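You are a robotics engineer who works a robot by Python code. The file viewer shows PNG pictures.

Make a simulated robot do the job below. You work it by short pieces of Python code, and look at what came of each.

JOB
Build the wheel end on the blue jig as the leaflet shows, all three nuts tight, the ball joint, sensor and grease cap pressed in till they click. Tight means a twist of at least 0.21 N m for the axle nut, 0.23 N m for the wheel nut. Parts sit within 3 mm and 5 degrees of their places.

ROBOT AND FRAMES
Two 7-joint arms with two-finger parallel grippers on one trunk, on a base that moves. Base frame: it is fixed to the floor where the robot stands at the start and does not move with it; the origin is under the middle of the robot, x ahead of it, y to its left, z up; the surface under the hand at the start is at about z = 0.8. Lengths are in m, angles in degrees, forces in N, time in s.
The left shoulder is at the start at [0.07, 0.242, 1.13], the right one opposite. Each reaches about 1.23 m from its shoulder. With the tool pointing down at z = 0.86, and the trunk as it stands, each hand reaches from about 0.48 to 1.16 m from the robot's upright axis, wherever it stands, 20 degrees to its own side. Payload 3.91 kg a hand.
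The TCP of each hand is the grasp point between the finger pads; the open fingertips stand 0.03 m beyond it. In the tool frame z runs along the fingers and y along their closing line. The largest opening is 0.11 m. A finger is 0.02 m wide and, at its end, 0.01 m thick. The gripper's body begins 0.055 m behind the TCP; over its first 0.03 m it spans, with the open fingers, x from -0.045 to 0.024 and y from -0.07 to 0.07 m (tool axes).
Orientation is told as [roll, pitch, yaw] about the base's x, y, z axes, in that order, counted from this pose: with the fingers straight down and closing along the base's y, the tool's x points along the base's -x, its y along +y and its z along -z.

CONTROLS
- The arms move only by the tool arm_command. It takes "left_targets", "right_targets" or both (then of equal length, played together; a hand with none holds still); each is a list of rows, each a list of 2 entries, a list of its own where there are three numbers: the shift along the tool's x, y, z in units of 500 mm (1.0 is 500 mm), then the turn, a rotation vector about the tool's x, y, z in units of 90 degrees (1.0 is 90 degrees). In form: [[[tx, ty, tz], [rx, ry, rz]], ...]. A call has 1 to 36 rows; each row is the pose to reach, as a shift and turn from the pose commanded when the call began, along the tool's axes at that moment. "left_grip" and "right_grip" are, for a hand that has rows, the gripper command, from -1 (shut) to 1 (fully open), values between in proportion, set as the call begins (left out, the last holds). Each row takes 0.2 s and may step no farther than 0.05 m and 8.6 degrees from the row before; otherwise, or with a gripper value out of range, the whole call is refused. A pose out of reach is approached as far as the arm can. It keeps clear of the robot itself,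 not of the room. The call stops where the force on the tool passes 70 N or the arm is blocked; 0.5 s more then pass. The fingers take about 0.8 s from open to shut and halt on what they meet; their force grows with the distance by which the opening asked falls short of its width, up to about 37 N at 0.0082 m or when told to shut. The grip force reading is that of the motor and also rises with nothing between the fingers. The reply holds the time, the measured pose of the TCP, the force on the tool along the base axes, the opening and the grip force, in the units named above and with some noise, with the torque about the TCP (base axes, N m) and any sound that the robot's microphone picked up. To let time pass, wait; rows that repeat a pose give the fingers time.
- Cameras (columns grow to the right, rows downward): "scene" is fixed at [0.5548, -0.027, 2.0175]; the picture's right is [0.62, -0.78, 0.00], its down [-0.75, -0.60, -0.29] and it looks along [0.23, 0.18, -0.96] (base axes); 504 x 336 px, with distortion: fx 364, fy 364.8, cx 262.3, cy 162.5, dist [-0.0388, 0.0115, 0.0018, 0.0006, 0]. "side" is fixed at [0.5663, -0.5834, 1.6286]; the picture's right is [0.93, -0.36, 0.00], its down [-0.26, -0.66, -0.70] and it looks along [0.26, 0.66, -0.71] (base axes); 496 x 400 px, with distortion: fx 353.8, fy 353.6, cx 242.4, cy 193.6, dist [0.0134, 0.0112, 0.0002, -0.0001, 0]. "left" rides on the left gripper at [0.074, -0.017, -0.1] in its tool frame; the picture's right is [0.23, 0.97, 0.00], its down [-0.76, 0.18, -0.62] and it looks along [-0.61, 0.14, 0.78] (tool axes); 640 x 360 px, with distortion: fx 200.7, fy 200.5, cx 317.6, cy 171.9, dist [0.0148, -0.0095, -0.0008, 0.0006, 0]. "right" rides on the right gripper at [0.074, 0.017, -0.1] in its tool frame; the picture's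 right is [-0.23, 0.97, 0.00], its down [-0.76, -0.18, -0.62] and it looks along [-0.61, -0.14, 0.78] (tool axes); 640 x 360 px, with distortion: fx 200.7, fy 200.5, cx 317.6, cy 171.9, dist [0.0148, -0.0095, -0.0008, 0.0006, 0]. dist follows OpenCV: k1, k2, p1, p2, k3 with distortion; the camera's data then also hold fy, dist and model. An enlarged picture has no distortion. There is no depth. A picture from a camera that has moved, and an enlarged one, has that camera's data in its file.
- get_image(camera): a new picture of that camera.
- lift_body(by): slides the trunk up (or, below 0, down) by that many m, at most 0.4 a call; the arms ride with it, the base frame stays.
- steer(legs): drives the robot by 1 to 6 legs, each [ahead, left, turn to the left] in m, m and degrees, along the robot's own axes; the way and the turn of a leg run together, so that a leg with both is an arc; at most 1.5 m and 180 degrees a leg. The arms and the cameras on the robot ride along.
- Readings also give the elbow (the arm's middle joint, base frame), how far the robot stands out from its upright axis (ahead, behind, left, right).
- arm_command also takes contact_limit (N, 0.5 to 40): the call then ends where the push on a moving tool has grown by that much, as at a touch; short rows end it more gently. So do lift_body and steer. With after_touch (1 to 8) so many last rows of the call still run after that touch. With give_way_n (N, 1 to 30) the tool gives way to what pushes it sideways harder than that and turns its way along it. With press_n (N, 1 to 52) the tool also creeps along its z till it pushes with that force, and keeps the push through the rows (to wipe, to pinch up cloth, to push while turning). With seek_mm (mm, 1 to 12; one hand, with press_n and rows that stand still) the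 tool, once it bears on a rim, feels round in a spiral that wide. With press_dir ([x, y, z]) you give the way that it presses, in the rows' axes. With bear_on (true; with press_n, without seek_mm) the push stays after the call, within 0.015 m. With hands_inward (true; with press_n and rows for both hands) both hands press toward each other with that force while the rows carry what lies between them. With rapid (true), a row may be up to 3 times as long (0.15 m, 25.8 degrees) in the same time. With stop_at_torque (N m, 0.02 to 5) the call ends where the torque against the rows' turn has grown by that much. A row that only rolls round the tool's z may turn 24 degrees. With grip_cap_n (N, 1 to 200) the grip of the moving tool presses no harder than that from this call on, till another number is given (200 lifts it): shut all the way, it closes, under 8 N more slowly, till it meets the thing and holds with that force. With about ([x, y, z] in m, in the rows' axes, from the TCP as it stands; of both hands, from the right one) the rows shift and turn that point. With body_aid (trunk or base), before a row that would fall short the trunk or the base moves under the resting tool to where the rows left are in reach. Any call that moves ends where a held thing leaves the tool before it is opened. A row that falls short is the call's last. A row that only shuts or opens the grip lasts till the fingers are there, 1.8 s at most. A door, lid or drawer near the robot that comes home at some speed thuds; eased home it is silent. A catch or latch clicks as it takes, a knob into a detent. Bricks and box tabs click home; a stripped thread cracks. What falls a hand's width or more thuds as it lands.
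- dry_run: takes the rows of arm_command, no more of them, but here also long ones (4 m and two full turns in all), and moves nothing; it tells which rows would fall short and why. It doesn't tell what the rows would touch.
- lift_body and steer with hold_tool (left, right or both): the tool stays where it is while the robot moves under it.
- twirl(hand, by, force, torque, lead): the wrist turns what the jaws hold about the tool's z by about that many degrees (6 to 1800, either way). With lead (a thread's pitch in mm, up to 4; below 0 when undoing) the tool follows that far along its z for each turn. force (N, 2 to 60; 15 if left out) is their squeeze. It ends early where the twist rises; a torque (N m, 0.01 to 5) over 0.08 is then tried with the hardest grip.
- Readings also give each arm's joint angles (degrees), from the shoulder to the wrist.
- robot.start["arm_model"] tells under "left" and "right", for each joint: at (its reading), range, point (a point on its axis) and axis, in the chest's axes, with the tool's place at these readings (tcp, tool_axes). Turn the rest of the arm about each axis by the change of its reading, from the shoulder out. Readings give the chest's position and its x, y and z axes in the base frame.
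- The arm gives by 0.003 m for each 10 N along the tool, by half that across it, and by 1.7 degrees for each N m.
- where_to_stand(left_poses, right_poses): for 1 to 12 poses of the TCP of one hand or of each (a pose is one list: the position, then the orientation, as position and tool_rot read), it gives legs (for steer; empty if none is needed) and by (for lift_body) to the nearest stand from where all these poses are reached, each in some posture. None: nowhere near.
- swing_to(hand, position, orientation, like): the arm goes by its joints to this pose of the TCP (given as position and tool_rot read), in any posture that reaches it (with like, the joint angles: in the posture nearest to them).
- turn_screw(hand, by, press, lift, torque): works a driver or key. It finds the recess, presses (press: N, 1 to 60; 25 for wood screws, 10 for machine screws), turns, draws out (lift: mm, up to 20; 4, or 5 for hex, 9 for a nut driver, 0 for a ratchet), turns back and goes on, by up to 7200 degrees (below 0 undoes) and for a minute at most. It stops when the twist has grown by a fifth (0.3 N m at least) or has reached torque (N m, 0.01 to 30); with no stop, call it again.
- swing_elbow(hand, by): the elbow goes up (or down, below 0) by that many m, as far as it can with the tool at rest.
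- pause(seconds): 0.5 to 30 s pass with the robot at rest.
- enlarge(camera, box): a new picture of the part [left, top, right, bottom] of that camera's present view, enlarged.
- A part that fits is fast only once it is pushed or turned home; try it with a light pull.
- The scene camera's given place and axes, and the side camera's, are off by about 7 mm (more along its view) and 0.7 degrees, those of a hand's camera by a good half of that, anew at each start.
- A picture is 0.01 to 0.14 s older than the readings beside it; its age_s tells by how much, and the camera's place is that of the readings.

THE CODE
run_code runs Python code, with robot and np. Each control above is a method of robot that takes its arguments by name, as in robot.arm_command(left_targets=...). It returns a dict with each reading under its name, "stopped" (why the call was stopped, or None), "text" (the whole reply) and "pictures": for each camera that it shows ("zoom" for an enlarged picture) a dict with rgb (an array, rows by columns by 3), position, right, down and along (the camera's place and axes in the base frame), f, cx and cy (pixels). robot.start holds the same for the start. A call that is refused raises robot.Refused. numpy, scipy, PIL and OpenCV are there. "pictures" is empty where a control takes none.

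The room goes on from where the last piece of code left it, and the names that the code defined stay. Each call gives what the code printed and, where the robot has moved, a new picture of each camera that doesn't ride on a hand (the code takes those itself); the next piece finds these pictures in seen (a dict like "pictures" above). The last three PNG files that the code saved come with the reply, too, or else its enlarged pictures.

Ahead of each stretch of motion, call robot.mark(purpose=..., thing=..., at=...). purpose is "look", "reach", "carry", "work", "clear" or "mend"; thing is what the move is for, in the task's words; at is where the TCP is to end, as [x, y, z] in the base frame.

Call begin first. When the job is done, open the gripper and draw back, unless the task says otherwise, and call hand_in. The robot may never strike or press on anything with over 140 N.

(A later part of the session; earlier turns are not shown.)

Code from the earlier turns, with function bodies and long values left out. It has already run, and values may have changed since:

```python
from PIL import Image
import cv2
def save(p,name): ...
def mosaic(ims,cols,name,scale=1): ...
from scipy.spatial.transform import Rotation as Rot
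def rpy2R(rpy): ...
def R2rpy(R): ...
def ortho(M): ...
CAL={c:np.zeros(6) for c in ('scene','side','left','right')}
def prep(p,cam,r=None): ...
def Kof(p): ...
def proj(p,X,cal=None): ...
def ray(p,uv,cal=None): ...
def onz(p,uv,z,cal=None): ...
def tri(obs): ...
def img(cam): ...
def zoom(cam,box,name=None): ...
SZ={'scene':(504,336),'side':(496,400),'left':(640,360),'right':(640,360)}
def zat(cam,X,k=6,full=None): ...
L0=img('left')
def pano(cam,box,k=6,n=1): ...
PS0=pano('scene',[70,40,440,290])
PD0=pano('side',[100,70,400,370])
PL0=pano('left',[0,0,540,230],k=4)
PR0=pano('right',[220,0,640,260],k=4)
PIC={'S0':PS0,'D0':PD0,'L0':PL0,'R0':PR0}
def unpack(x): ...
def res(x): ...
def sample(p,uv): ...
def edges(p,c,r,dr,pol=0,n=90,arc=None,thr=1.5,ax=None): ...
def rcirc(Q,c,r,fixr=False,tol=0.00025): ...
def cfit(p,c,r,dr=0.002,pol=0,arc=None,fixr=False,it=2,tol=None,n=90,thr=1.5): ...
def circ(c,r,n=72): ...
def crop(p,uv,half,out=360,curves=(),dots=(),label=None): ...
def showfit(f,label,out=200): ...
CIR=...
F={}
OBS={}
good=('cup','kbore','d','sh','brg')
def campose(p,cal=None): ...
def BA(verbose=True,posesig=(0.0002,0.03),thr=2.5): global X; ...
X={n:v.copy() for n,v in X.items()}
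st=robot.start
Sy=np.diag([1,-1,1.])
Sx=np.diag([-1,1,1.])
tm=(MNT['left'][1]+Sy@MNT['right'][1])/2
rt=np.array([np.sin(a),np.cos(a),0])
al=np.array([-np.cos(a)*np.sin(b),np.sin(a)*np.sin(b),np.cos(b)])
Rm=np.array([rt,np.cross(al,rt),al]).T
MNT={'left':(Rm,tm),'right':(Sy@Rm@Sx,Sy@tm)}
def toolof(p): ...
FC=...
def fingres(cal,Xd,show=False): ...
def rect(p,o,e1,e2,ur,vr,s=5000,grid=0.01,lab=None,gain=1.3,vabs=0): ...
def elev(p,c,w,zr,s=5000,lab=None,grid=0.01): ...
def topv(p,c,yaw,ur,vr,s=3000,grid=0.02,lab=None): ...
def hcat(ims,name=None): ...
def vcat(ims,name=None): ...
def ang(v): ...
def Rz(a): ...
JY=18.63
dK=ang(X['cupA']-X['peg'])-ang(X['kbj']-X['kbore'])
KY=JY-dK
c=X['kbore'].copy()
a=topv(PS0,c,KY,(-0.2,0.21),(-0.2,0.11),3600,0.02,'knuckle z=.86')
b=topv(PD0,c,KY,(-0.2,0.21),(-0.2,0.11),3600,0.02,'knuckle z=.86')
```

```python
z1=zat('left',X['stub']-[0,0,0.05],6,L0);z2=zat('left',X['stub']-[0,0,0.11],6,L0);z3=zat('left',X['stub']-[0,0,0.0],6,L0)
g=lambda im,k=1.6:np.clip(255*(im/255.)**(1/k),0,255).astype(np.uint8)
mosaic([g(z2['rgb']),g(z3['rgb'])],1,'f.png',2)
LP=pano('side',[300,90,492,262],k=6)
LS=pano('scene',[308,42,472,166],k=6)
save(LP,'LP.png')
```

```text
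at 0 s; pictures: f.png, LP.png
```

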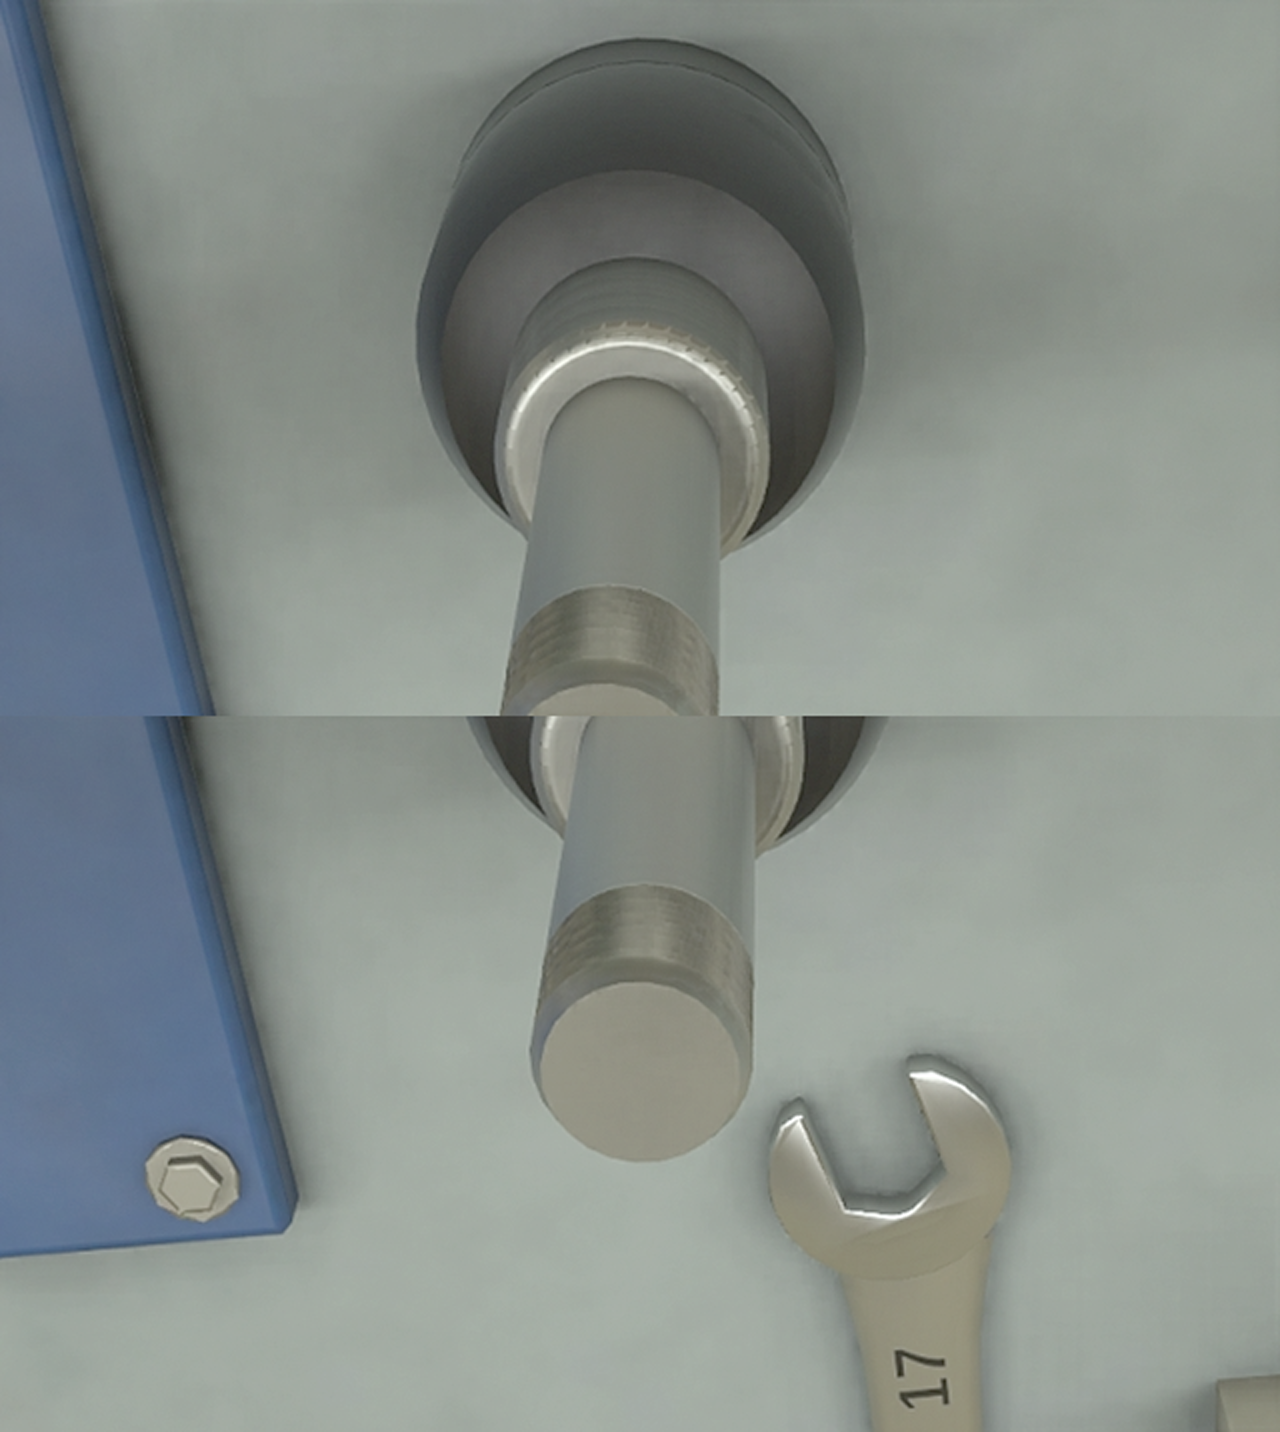

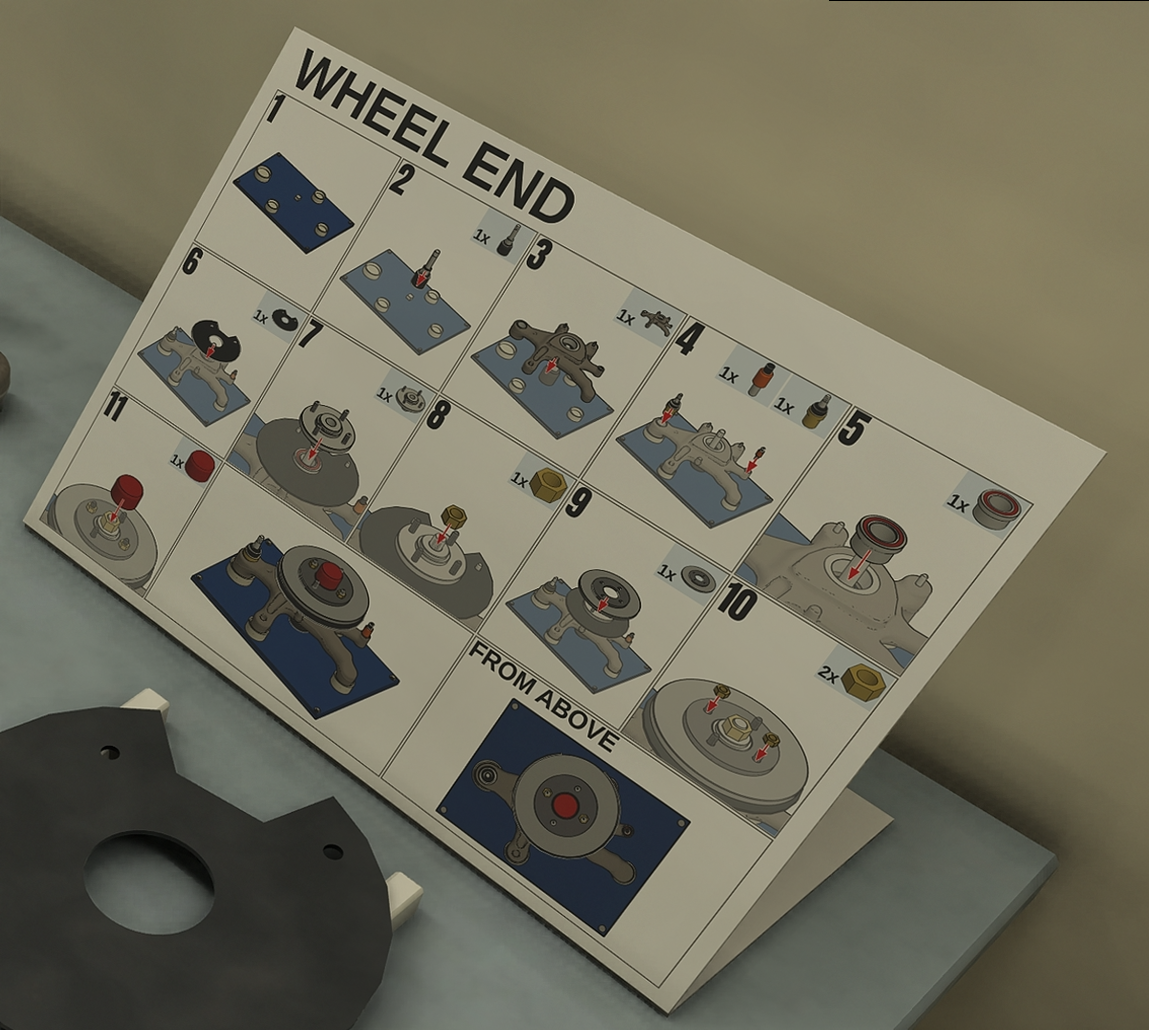

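```python
src=np.float32([[295,28],[1106,452],[670,1015],[23,523]]);W_,H_=2000,1414
Hm=cv2.getPerspectiveTransform(src,np.float32([[0,0],[W_,0],[W_,H_],[0,H_]]))
Image.fromarray(g(cv2.warpPerspective(LP['rgb'],Hm,(W_,H_),flags=cv2.INTER_CUBIC),1.4)).save('leaf.png')
for zz,c,r,arc in ((z3,X['stub'],0.0087,None),):
    f=cfit(zz,c,r,0.0006,n=360,thr=0.8)
    Q=onz(zz,f['E'],c[2])[:,:2]-f['c'][:2];rr=np.linalg.norm(Q,axis=1);aa=np.arctan2(Q[:,1],Q[:,0]);m=f['inl']
    d=rr[m]-np.mean(rr[m]);amp=[(n,abs(np.mean(d*np.exp(1j*n*aa[m])))*1e6,np.degrees(np.angle(np.mean(d*np.exp(1j*n*aa[m]))))/n) for n in range(8,70)]
    print(sorted(amp,key=lambda t:-t[1])[:5],f['r'])
```

```text
[(24, np.float64(12.098173994790047), np.float64(-7.254334186077815)), (13, np.float64(9.621566332462617), np.float64(5.8730953074425445)), (10, np.float64(9.118719994349272), np.float64(-10.286259446218649)), (12, np.float64(5.567164029509251), np.float64(6.123375295542932)), (26, np.float64(5.539216245278698), np.float64(6.119430462112787))] 0.008774807231595294
at 0 s; pictures: leaf.png
```

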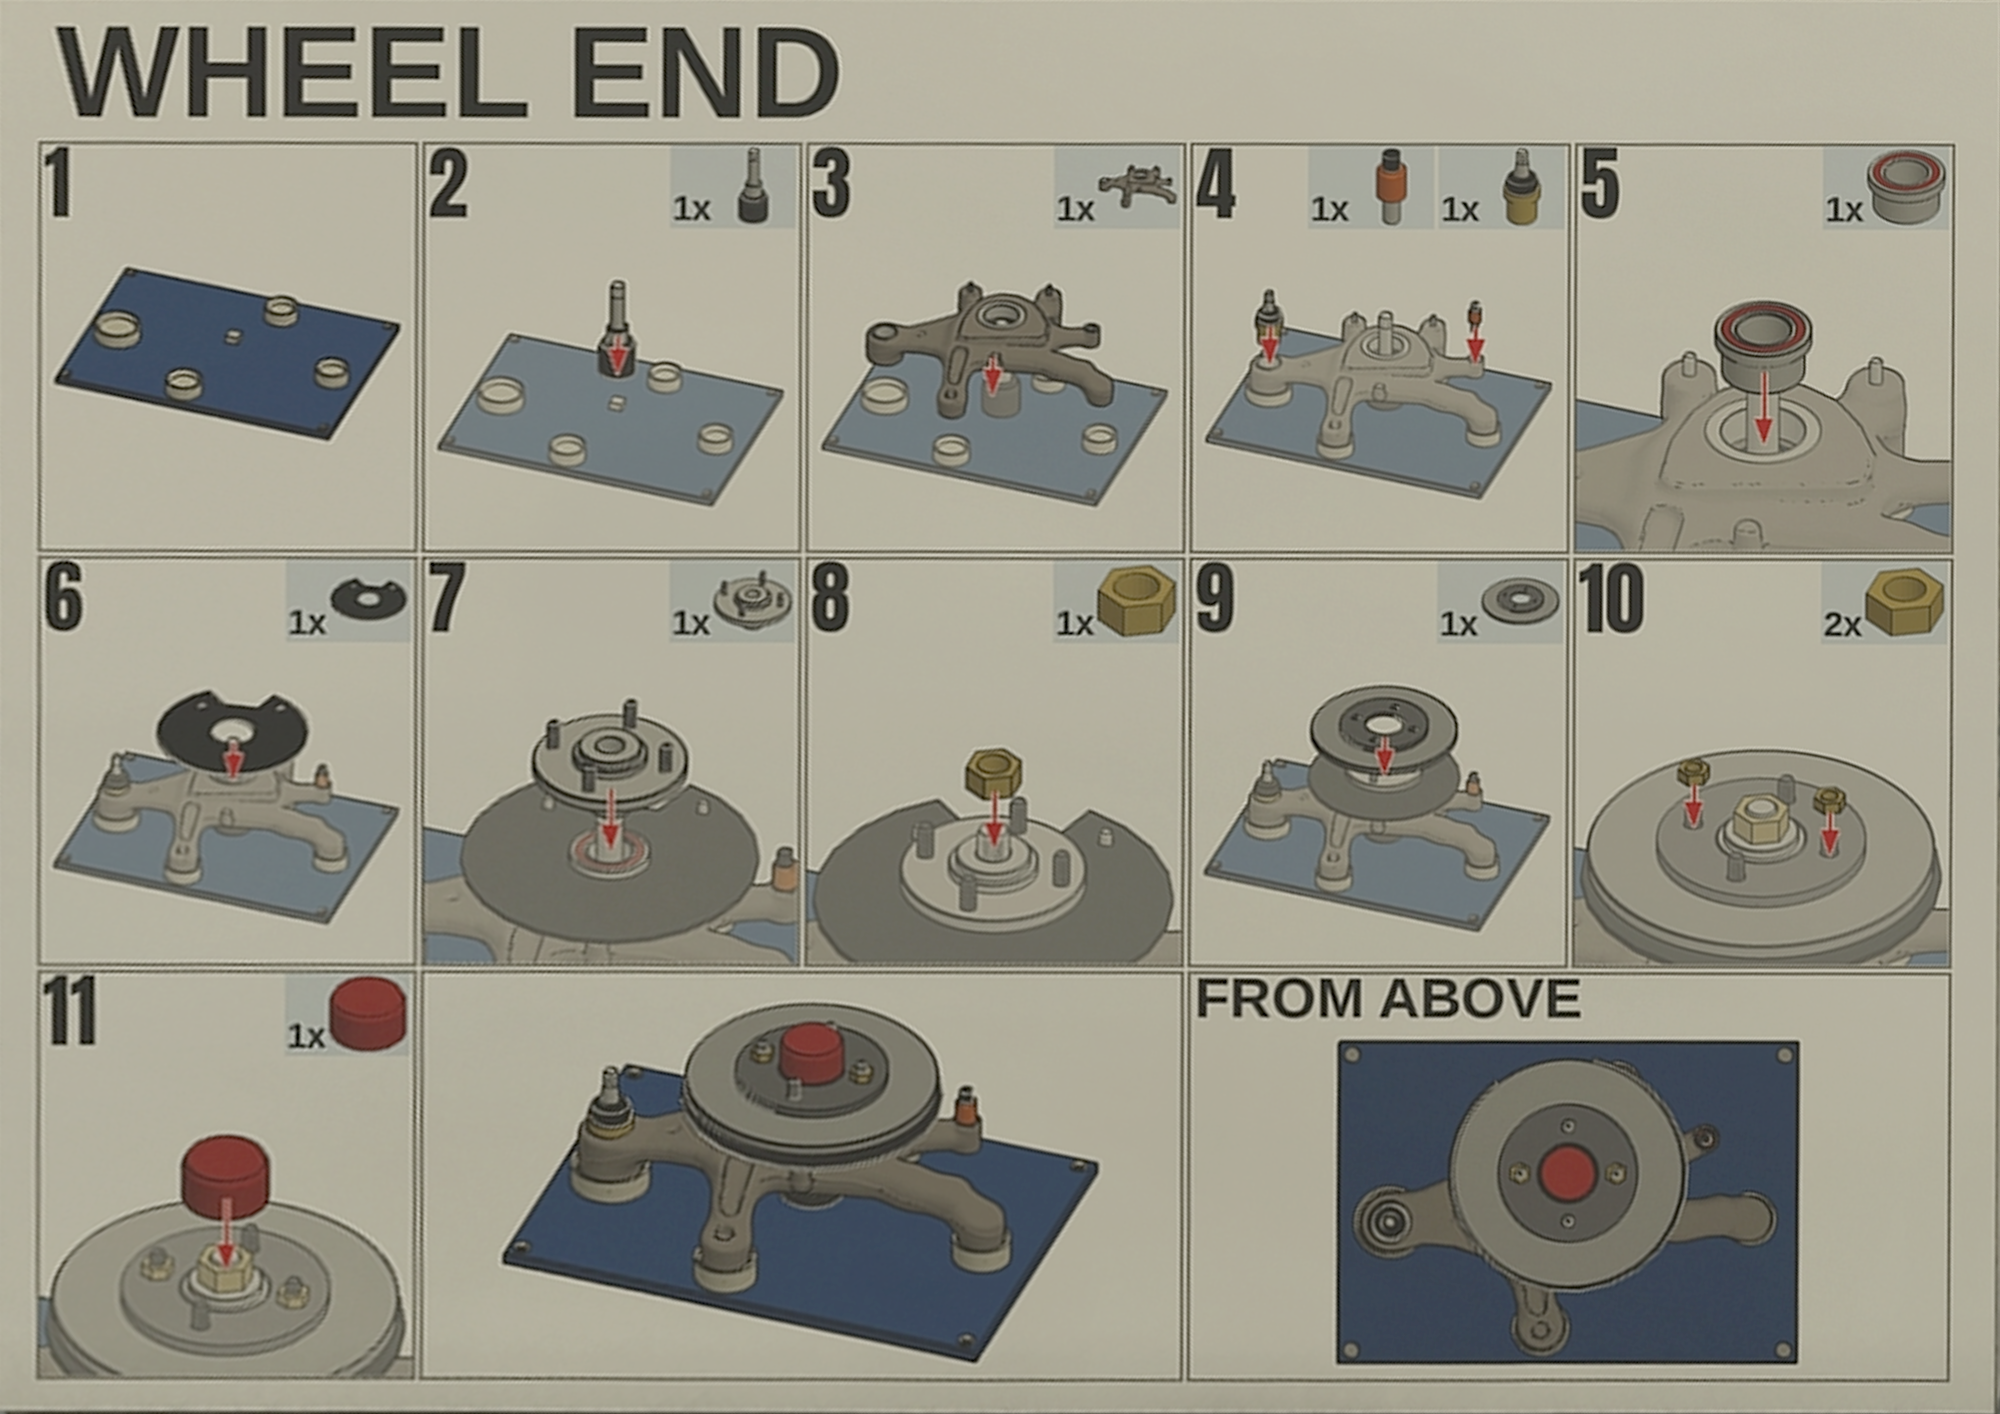

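```python
from scipy.spatial.transform import Slerp
ST={k:v for k,v in robot.start.items() if k not in('pictures','text','arm_model')}
LOG=[]
def upd(r):
    ST.update({k:v for k,v in r.items() if k not in('pictures','text')});LOG.append({k:v for k,v in r.items() if k!='pictures'});return r
def pose(h): return np.array(ST[h+'_position'],float),rpy2R(ST[h+'_tool_rot'])
def Y(yaw,pitch=0,roll=0): return rpy2R([roll,pitch,yaw])
def dense(start,wps,rad=0.05,n=400):
    P=[np.array(start[0],float)]+[np.array(w[0],float) for w in wps];Rs=[start[1]]
    for w in wps: Rs.append(w[1] if len(w)>1 else None)
    seg=np.array([max(np.linalg.norm(P[i+1]-P[i]),1e-6) for i in range(len(P)-1)]);cum=np.r_[0,np.cumsum(seg)]
    s=np.linspace(0,cum[-1],n);Pa=np.array(P);Q=np.c_[[np.interp(s,cum,Pa[:,k]) for k in range(3)]].T
    for i in range(1,len(P)-1):
        r_=wps[i-1][2] if len(wps[i-1])>2 else rad
        d0=min(r_,seg[i-1]*(0.5 if i>1 else 0.9));d1=min(r_,seg[i]*(0.5 if i<len(P)-2 else 0.9))
        m=(s>cum[i]-d0)&(s<cum[i]+d1);t=((s[m]-cum[i]+d0)/(d0+d1))[:,None]
        A=P[i]+(P[i-1]-P[i])*d0/seg[i-1];B=P[i]+(P[i+1]-P[i])*d1/seg[i]
        Q[m]=(1-t)**2*A+2*t*(1-t)*P[i]+t*t*B
    if Rs[-1] is None: Rs[-1]=[r for r in Rs if r is not None][-1]
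    k=[i for i,r in enumerate(Rs) if r is not None]
    return Q,Slerp(cum[k],Rot.from_matrix(np.array([Rs[i] for i in k])))(np.clip(s,0,cum[-1]))
def costs(Q,Rr,v,w):
    ds=np.linalg.norm(np.diff(Q,axis=0),axis=1)/v;da=np.degrees((Rr[:-1].inv()*Rr[1:]).magnitude())/w
    return np.maximum(np.maximum(ds,da),1e-9)
def profile(L,N=None,up=2.0,dn=3.0):
    N=N or max(2,int(np.ceil(L+(up+dn)/2*min(1,L/2))))
    t=np.arange(N)+0.5;sp=np.minimum(1,np.minimum(t/up,(N-t)/dn));return np.cumsum(sp)/sp.sum()
def samp(Q,Rr,c,fr):
    cum=np.r_[0,np.cumsum(c)];u=np.interp(fr*cum[-1],cum,np.arange(len(Q)))
    P=np.c_[[np.interp(u,np.arange(len(Q)),Q[:,k]) for k in range(3)]].T
    return list(zip(P,Slerp(np.arange(len(Q)),Rr)(u).as_matrix()))
def torows(start,poses):
    p0,R0_=start
    return [[(R0_.T@(p-p0)/0.5).tolist(),(Rot.from_matrix(R0_.T@R).as_rotvec()/(np.pi/2)).tolist()] for p,R in poses]
def plan(v=0.045,w=7.5,N=None,hold=0,starts=None,**hands):
    D={}
    for h,wps in hands.items():
        st_=(starts or {}).get(h) or pose(h);Q,Rr=dense(st_,wps);D[h]=(Q,Rr,costs(Q,Rr,v,w),st_)
    fr=profile(max(d[2].sum() for d in D.values()),N);fr=np.r_[fr,[1]*hold]
    return {h+'_targets':torows(d[3],samp(*d[:3],fr)) for h,d in D.items()}
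def show(r,hs=('left','right')):
    print('t',r.get('clock'),'stopped:',r.get('stopped'),[ (k,v) for k,v in r.items() if k not in robot.start and k!='pictures'])
    for h in hs: print(' ',h,r[h+'_position'],r[h+'_tool_rot'],'F',r[h+'_ft_force'],'T',r[h+'_ft_torque'],'gap',r[h+'_finger_gap'],r[h+'_finger_force'],'q',r[h+'_joint angles'])
def grip(gap): return float(np.clip(2*gap/0.11-1,-1,1))
def cmd(rows,**kw):
    r=upd(robot.arm_command(**rows,**kw));show(r,[h for h in('left','right') if h+'_targets' in rows]);return r
def dry(rows):
    r=robot.dry_run(**rows);print(r['text']);return r
ZT=0.798
g1=np.array([*X['stub'][:2],0.916])
rows=plan(left=[(g1+[0,0,0.085],Y(0)),(g1,Y(0))]);print(len(rows['left_targets']));dry(rows)
pg=np.array([*X['peg'][:2],0.95]);dry({'left_targets':torows(pose('left'),[(g1,Y(0)),(pg,Y(0)),(pg,Y(45)),(pg,Y(90)),(pg,Y(45)),(pg,Y(0)),(pg,Y(-45)),(pg,Y(-90))])});
```

```text
6
every row is in reach
every row is in reach
at 0 s; pictures: scene, side
```

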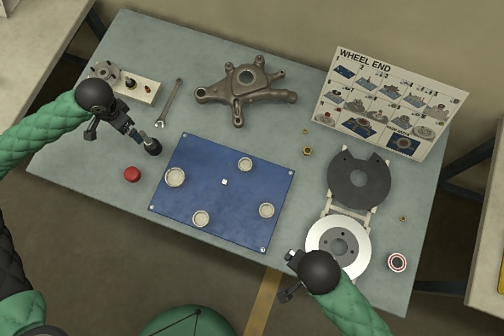

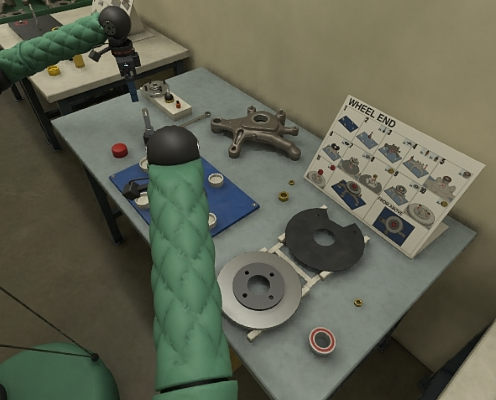

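```python
robot.mark(purpose='reach',thing='stub axle',at=g1.tolist())
r=cmd(plan(left=[(g1+[0,0,0.085],Y(0)),(g1,Y(0))],v=0.035),left_grip=grip(0.045));print(r['text'])
L1=img('left');print(toolof(L1)[1],R2rpy(toolof(L1)[0]),g1)
Image.fromarray(cv2.resize(L1['rgb'],None,fx=2,fy=2,interpolation=cv2.INTER_CUBIC)).save('h.png')
```

```text
t 2.6 stopped: None [("left joints allow a turn about the tool's z of", [200.0, -140.0])]
  left [0.6463, 0.5484, 0.9177] [0.1, -0.1, -0.1] F [0.0, -0.3, -0.9] T [0.0, -0.02, 0.02] gap 0.0446 0.0 q [42.0, 76.4, -36.8, 112.2, 82.4, -99.0, 30.1]
clock: 2.6
left_position: [0.6463, 0.5484, 0.9177]
left_tool_rot: [0.1, -0.1, -0.1]
left_ft_force: [0.0, -0.3, -0.9]
left_ft_torque: [0.0, -0.02, 0.02]
left_finger_gap: 0.0446
left_finger_force: 0.0
left_joint angles: [42.0, 76.4, -36.8, 112.2, 82.4, -99.0, 30.1]
left_elbow: [0.195, 0.7625, 1.0387]
right_position: [0.6306, -0.1157, 1.0685]
right_tool_rot: [-0.2, 0.1, 0.0]
right_ft_force: [0.8, 0.3, -0.1]
right_ft_torque: [0.02, 0.02, -0.01]
right_finger_gap: 0.1097
right_finger_force: 0.0
right_joint angles: [89.1, 42.7, -72.7, 120.6, -82.3, 104.6, -101.2]
right_elbow: [0.4907, -0.5868, 1.1323]
left joints allow a turn about the tool's z of: [200.0, -140.0]
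trunk travel left (down, up): [-0.575, 0.365]
robot x, y, heading: [-0.0006, 0.0038, -0.1]
stands out: [0.703, 0.27, 0.856, 0.669]
chest position: [0.0094, 0.0024, 1.13]
chest axes: [[1.0, 0.0, -0.008], [0.0, 1.0, -0.0023], [0.008, 0.0023, 1.0]]
[0.6465 0.5481 0.9175] [ 0.1501 -0.1073 -0.0766] [0.6464 0.5496 0.916 ]
at 3 s; pictures: scene, side, h.png
```

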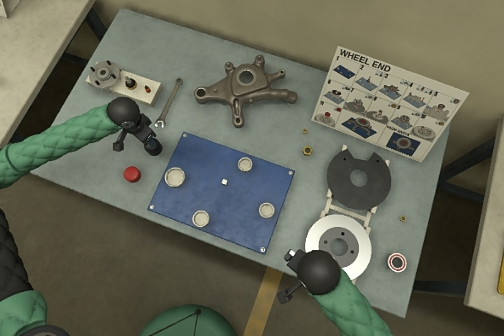

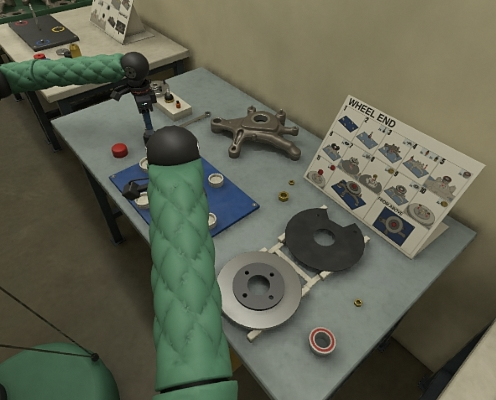

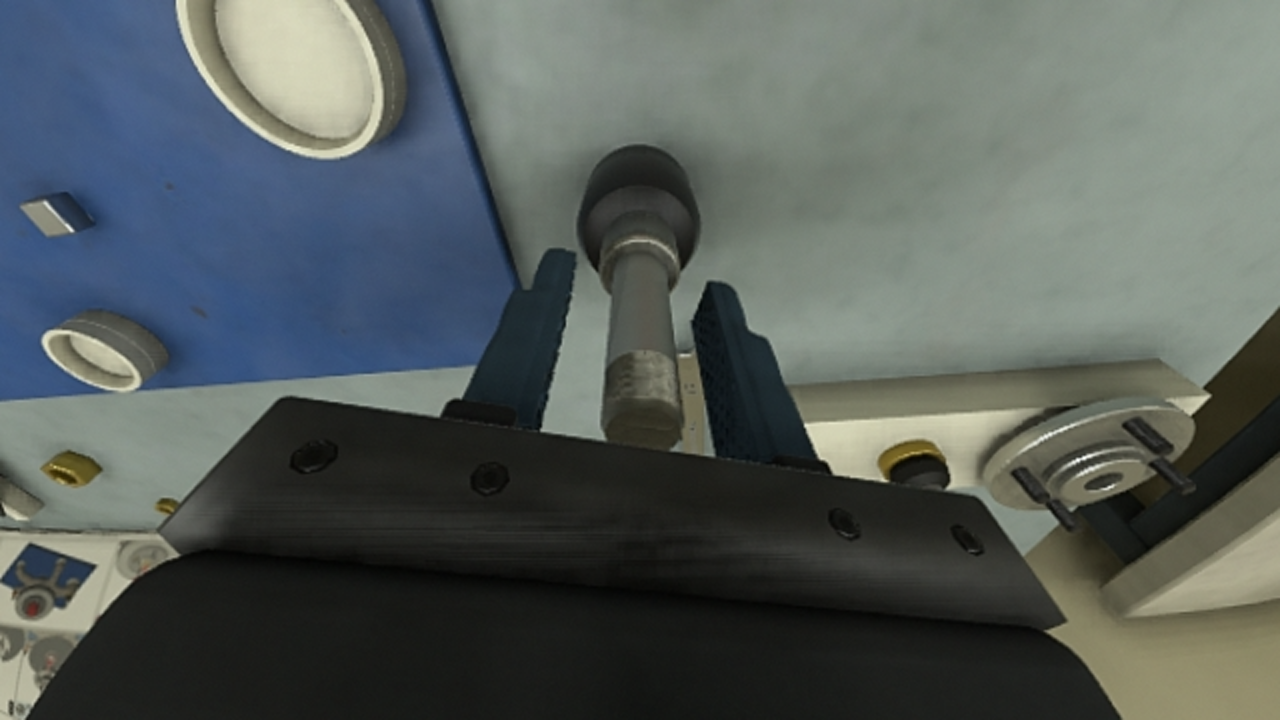

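```python
RAD={n:np.mean([f['r'] for (a,k),f in F.items() if a==n]) for n in CIR};POL={n:v[1] for n,v in CIR.items()}
def zfit(cam,c,r,full=None,kmax=6,margin=1.35):
    f=full or img(cam);q=proj(f,circ(c,r*margin+0.002));W,H=SZ[cam]
    lo=np.clip(q.min(0),0,[W,H]);hi=np.clip(q.max(0),0,[W,H]);k=min(kmax,W/max(hi[0]-lo[0],1),H/max(hi[1]-lo[1],1))
    u,v=(lo+hi)/2;w=W/k/2;h=H/k/2;u=np.clip(u,w,W-w);v=np.clip(v,h,H-h)
    return zoom(cam,[u-w,v-h,u+w,v+h])
def visible(f,c,r=0):
    R,C=campose(f);d=(np.asarray(c)-C)@R
    if d[2]<0.02 or abs(d[0]/d[2])>1.7 or abs(d[1]/d[2])>1.1: return False
    u,v=proj(f,c);W,H=SZ[f['cam']];return 0<u<W and 0<v<H
def addview(key,cam,feats,minfr=0.55,dr=0.0015,sig=None):
    f=img(cam);V={'cam':cam,'R0':f['R0'],'C0':f['C0'],'f':f['f']*6,'cx':0.,'cy':0.,'dp':np.zeros(6)};PIC[key]=V;ims=[]
    for n in feats:
        if not visible(f,X[n]): print(n,'not in view');continue
        z=zfit(cam,X[n],RAD[n],f);ft=cfit(z,X[n],RAD[n],dr,POL.get(n,0),it=3)
        if ft is None: print(n,'no fit');continue
        ok=ft['fr']>=minfr and abs(ft['r']-RAD[n])<0.0005
        ims.append(showfit(ft,f"{n} {key} {ft['r']*1000:.1f} {ft['fr']:.2f} {'' if ok else 'NO'}"))
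        if ok:
            F[n,key]=ft;nn=(ft['uv']-[z['cx'],z['cy']])/z['f']
            s0=sig or (0.25 if n.startswith(good) else 0.6)
            OBS[n,key]=(nn*V['f'],s0*V['f']/z['f']*(1 if ft['fr']>0.85 else 2)*(2 if cam in('left','right') else 1))
            print(n,key,'moved mm',np.round((ft['c']-X[n])[:2]*1000,2))
    return ims
ims=addview('L1','left',['cupA','cupB','hub','nutA'])
ims+=addview('S1','scene',['hub'])
mosaic(ims,6,'f.png');BA()
z=zat('left',X['stub']-[0,0,0.11],6,L1);z2=zat('left',X['stub']-[0,0,0.0],6,L1);mosaic([g(z['rgb'],1.8),g(z2['rgb'],1.8)],1,'h.png',2)
```

```text
cupA L1 moved mm [ 0.32 -0.03]
cupB L1 moved mm [-0.18  0.17]
hub L1 moved mm [1.89 1.8 ]
nutA L1 moved mm [-0.22 -0.17]
hub S1 moved mm [0.11 0.01]
scene [  6.8  -1.  -18.8] [ 0.44 -0.4  -0.28] sd [1.6 1.7 1.2]
side [1.9 1.2 9.6] [0.03 0.14 0.06] sd [1.1 1.2 1.2]
left [-1.4 -3.2  7.3] [ 0.02 -0.15  0.1 ] sd [0.2 0.6 1.1]
right [ 3.4 -2.3 -4.2] [-0.01  0.26  0.2 ] sd [0.2 0.6 1.1]
cost 34.071998412046156 dof 133 peg sd [0.0006 0.0004 0.0012]
L0 [-0.05 -0.03  0.1 ] [-0.002 -0.002  0.032]
R0 [ 0.03  0.1  -0.05] [-0.005  0.     0.02 ]
L1 [ 0.06 -0.08 -0.06] [ 0.008  0.001 -0.031]
at 3 s; pictures: f.png, h.png
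```

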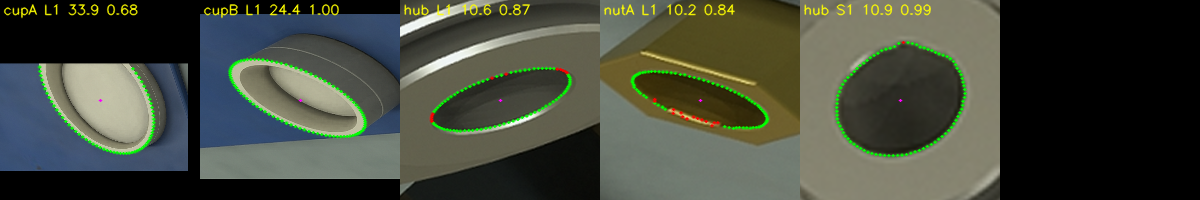

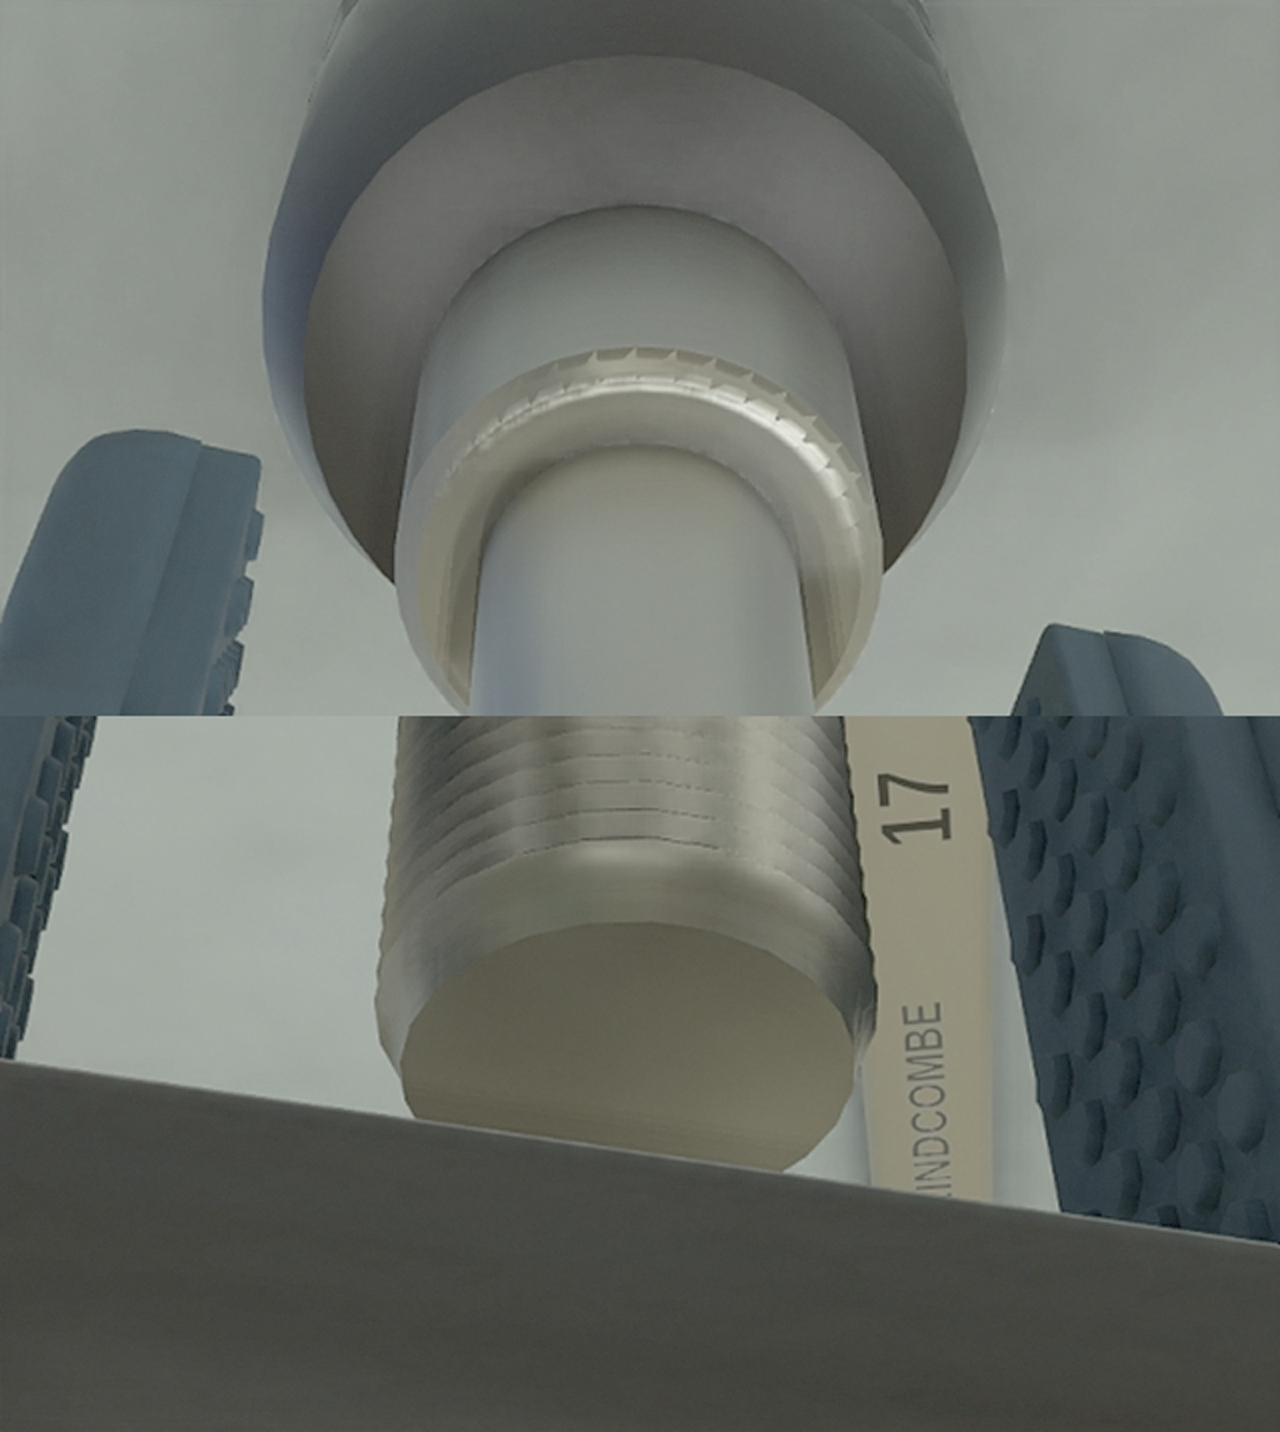

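```python
def harm(zz,f,lo=8,hi=70):
    Q=onz(zz,f['E'],f['c'][2])[:,:2]-f['c'][:2];rr=np.linalg.norm(Q,axis=1);aa=np.arctan2(Q[:,1],Q[:,0]);m=f['inl']
    aa=aa[m];d=rr[m];B=np.c_[[np.cos(k*aa) for k in range(5)]+[np.sin(k*aa) for k in range(1,5)]].T;d=d-B@np.linalg.lstsq(B,d,rcond=None)[0]
    amp=[(n,round(float(abs(np.mean(d*np.exp(1j*n*aa)))*1e6),1),round(float(np.degrees(np.angle(np.mean(d*np.exp(1j*n*aa))))/n),2)) for n in range(lo,hi)]
    return sorted(amp,key=lambda t:-t[1])[:4]
ims=[]
for zz,h,r,arc,dr in ((z2,0.9512,0.0087,(60,280),0.0006),(z,0.850,0.024,(60,280),0.003),(z,0.853,0.015,(110,230),0.002)):
    f=cfit(zz,[*X['stub'][:2],h],r,dr,n=400,arc=arc,thr=0.3,tol=0.0002);print(f['c'],f['r'],harm(zz,f));ims.append(showfit(f,'',500))
zb=zat('left',X['stub']-[0,0,0.17],6,L1);ims.append(g(zb['rgb'],2.2))
hcat(ims,'f.png');
```

```text
[0.6469 0.5491 0.9512] 0.008781681064694123 [(24, 14.7, -7.1), (23, 8.4, 0.64), (18, 5.8, -0.87), (17, 5.7, 8.81)]
[0.6457 0.5489 0.85  ] 0.0235548912878195 [(40, 13.5, -4.49), (39, 8.8, 0.09), (41, 6.9, 0.27), (43, 3.1, 3.85)]
[0.6461 0.5489 0.853 ] 0.01528380656564409 [(40, 10.2, -4.49), (39, 10.0, 0.07), (41, 7.3, 0.2), (38, 6.5, -4.39)]
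at 3 s; pictures: none, as the robot has not moved
```

```python
Z0=[[[0,0,0],[0,0,0]]]
r=cmd({'left_targets':Z0},left_grip=-1)
p,R=pose('left');dz=p[2]-ZT
t1=np.array([*X['peg'][:2],0.8214+0.007+dz])
robot.mark(purpose='carry',thing='stub axle',at=[*X['peg'][:2],0.808+dz])
if 0.015<r['left_finger_gap']<0.022:
    r=cmd(plan(left=[(p+[0,0,0.065],None),(t1+[0,0,0.035],Y(-3.9)),(t1,Y(-3.9))],v=0.04))
    L2=img('left');print(toolof(L2)[1],R2rpy(toolof(L2)[0]),t1)
    Image.fromarray(cv2.resize(L2['rgb'],None,fx=2,fy=2,interpolation=cv2.INTER_CUBIC)).save('h.png')
```

```text
t 3.6 stopped: None [('left_mean force', [0.87, 1.27, 0.06]), ('right_mean force', [0.05, -0.11, -0.11]), ("left joints allow a turn about the tool's z of", [200.0, -140.0])]
  left [0.6464, 0.5489, 0.9177] [0.1, 0.0, 0.0] F [1.6, 2.7, -0.8] T [0.02, -0.04, 0.04] gap 0.0195 37.5 q [42.0, 76.4, -36.8, 112.1, 82.4, -99.0, 30.1]
t 5.5 stopped: stopped in row 8 (left hand): the held thing left the tool; the commanded pose is now the measured one [("left joints allow a turn about the tool's z of", [210.0, -130.0]), ('stopped in row 8 (left hand)', 'the held thing left the tool; the commanded pose is now the measured one')]
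  left [0.6739, 0.4124, 0.9821] [-0.2, -0.1, -2.2] F [-0.2, 0.0, 0.8] T [-0.03, 0.02, -0.02] gap 0.0 28.2 q [63.2, 65.8, -51.3, 115.4, 85.5, -106.7, 43.0]
[0.6768 0.4104 0.9816] [ 0.0867 -0.117  -2.1745] [0.7095 0.2659 0.9481]
at 6 s; pictures: scene, side, h.png
```

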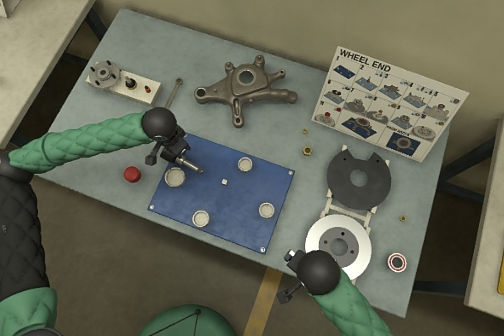

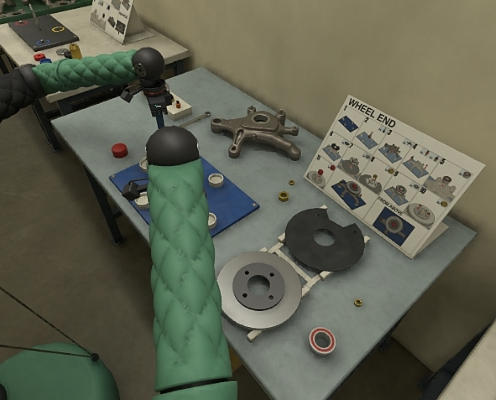

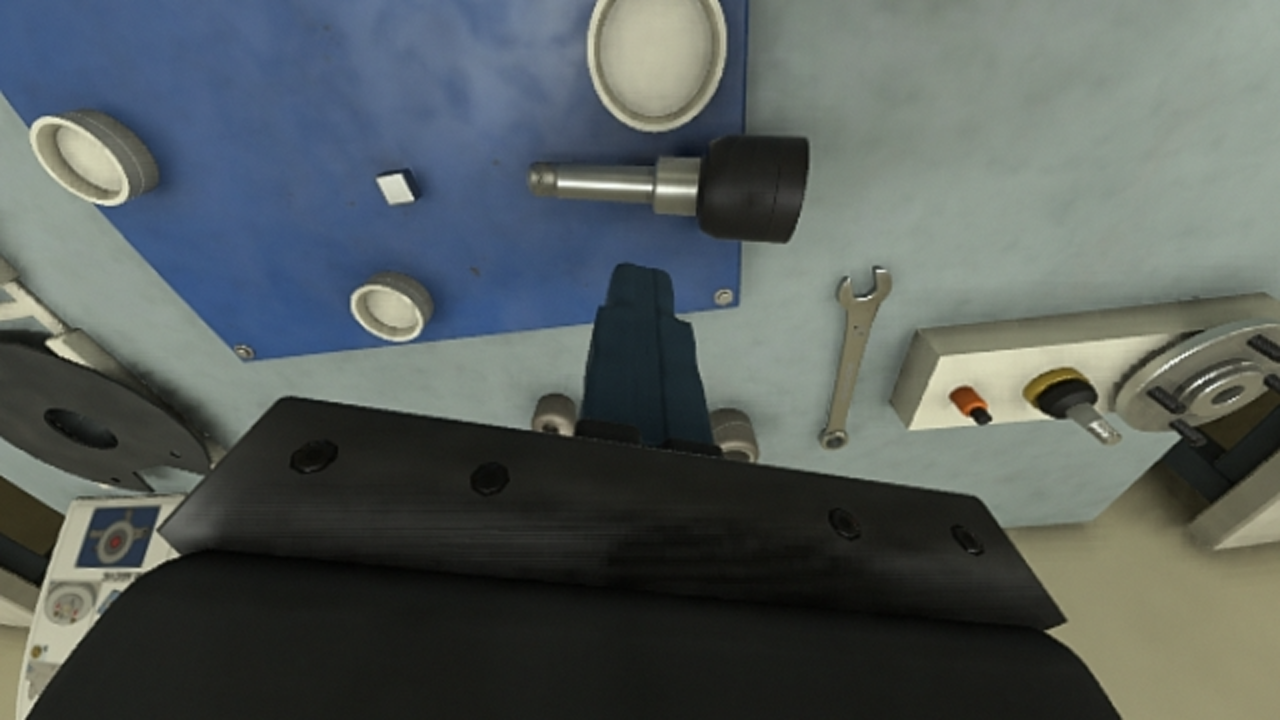

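```python
print(r['text'])
rows=plan(left=[(p+[0,0,0.065],None),(t1+[0,0,0.035],Y(-3.9)),(t1,Y(-3.9))],v=0.04,starts={'left':(p,R)})
for q in rows['left_targets']: print(R@np.array(q[0])*0.5)
for uv in ((404,70),(394,121),(264,90)): print(onz(L2,uv,0.83))
S2=img('scene');z=zat('scene',[0.66,0.44,0.83],4,S2);z2=zoom('left',[250,40,430,141]);z3=zat('side',[0.66,0.44,0.83],4)
mosaic([g(z['rgb']),g(z2['rgb']),g(z3['rgb'])],2,'f.png',1.5)
```

```text
clock: 5.5
left_position: [0.6739, 0.4124, 0.9821]
left_tool_rot: [-0.2, -0.1, -2.2]
left_ft_force: [-0.2, 0.0, 0.8]
left_ft_torque: [-0.03, 0.02, -0.02]
left_finger_gap: 0.0
left_finger_force: 28.2
left_joint angles: [63.2, 65.8, -51.3, 115.4, 85.5, -106.7, 43.0]
left_elbow: [0.3039, 0.722, 1.0365]
right_position: [0.6283, -0.1141, 1.0705]
right_tool_rot: [-0.3, 0.0, -0.1]
right_ft_force: [-0.3, 0.5, 0.7]
right_ft_torque: [-0.01, -0.01, 0.03]
right_finger_gap: 0.1097
right_finger_force: 0.0
right_joint angles: [89.4, 42.5, -72.6, 120.7, -82.0, 104.7, -101.0]
right_elbow: [0.4907, -0.5868, 1.1323]
left joints allow a turn about the tool's z of: [210.0, -130.0]
trunk travel left (down, up): [-0.573, 0.367]
robot x, y, heading: [-0.0005, 0.0038, -0.2]
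stands out: [0.737, 0.27, 0.823, 0.667]
chest position: [0.0087, 0.0031, 1.1268]
chest axes: [[1.0, -0.0013, -0.0077], [0.0013, 1.0, -0.0031], [0.0077, 0.0031, 1.0]]
stopped in row 8 (left hand): the held thing left the tool; the commanded pose is now the measured one
[ 0.     -0.      0.0094]
[ 0.0007 -0.0032  0.0372]
[ 0.0063 -0.0284  0.0622]
[ 0.0144 -0.0648  0.0651]
[ 0.0226 -0.1014  0.0651]
[ 0.0308 -0.138   0.0652]
[ 0.0389 -0.1747  0.0652]
[ 0.0471 -0.2113  0.0653]
[ 0.0553 -0.2479  0.0646]
[ 0.0615 -0.2758  0.0535]
[ 0.0631 -0.2829  0.0367]
[ 0.0631 -0.283   0.0304]
[0.6372 0.4993 0.83  ]
[0.6955 0.5138 0.83  ]
[0.6875 0.3475 0.83  ]
at 6 s; pictures: f.png
```

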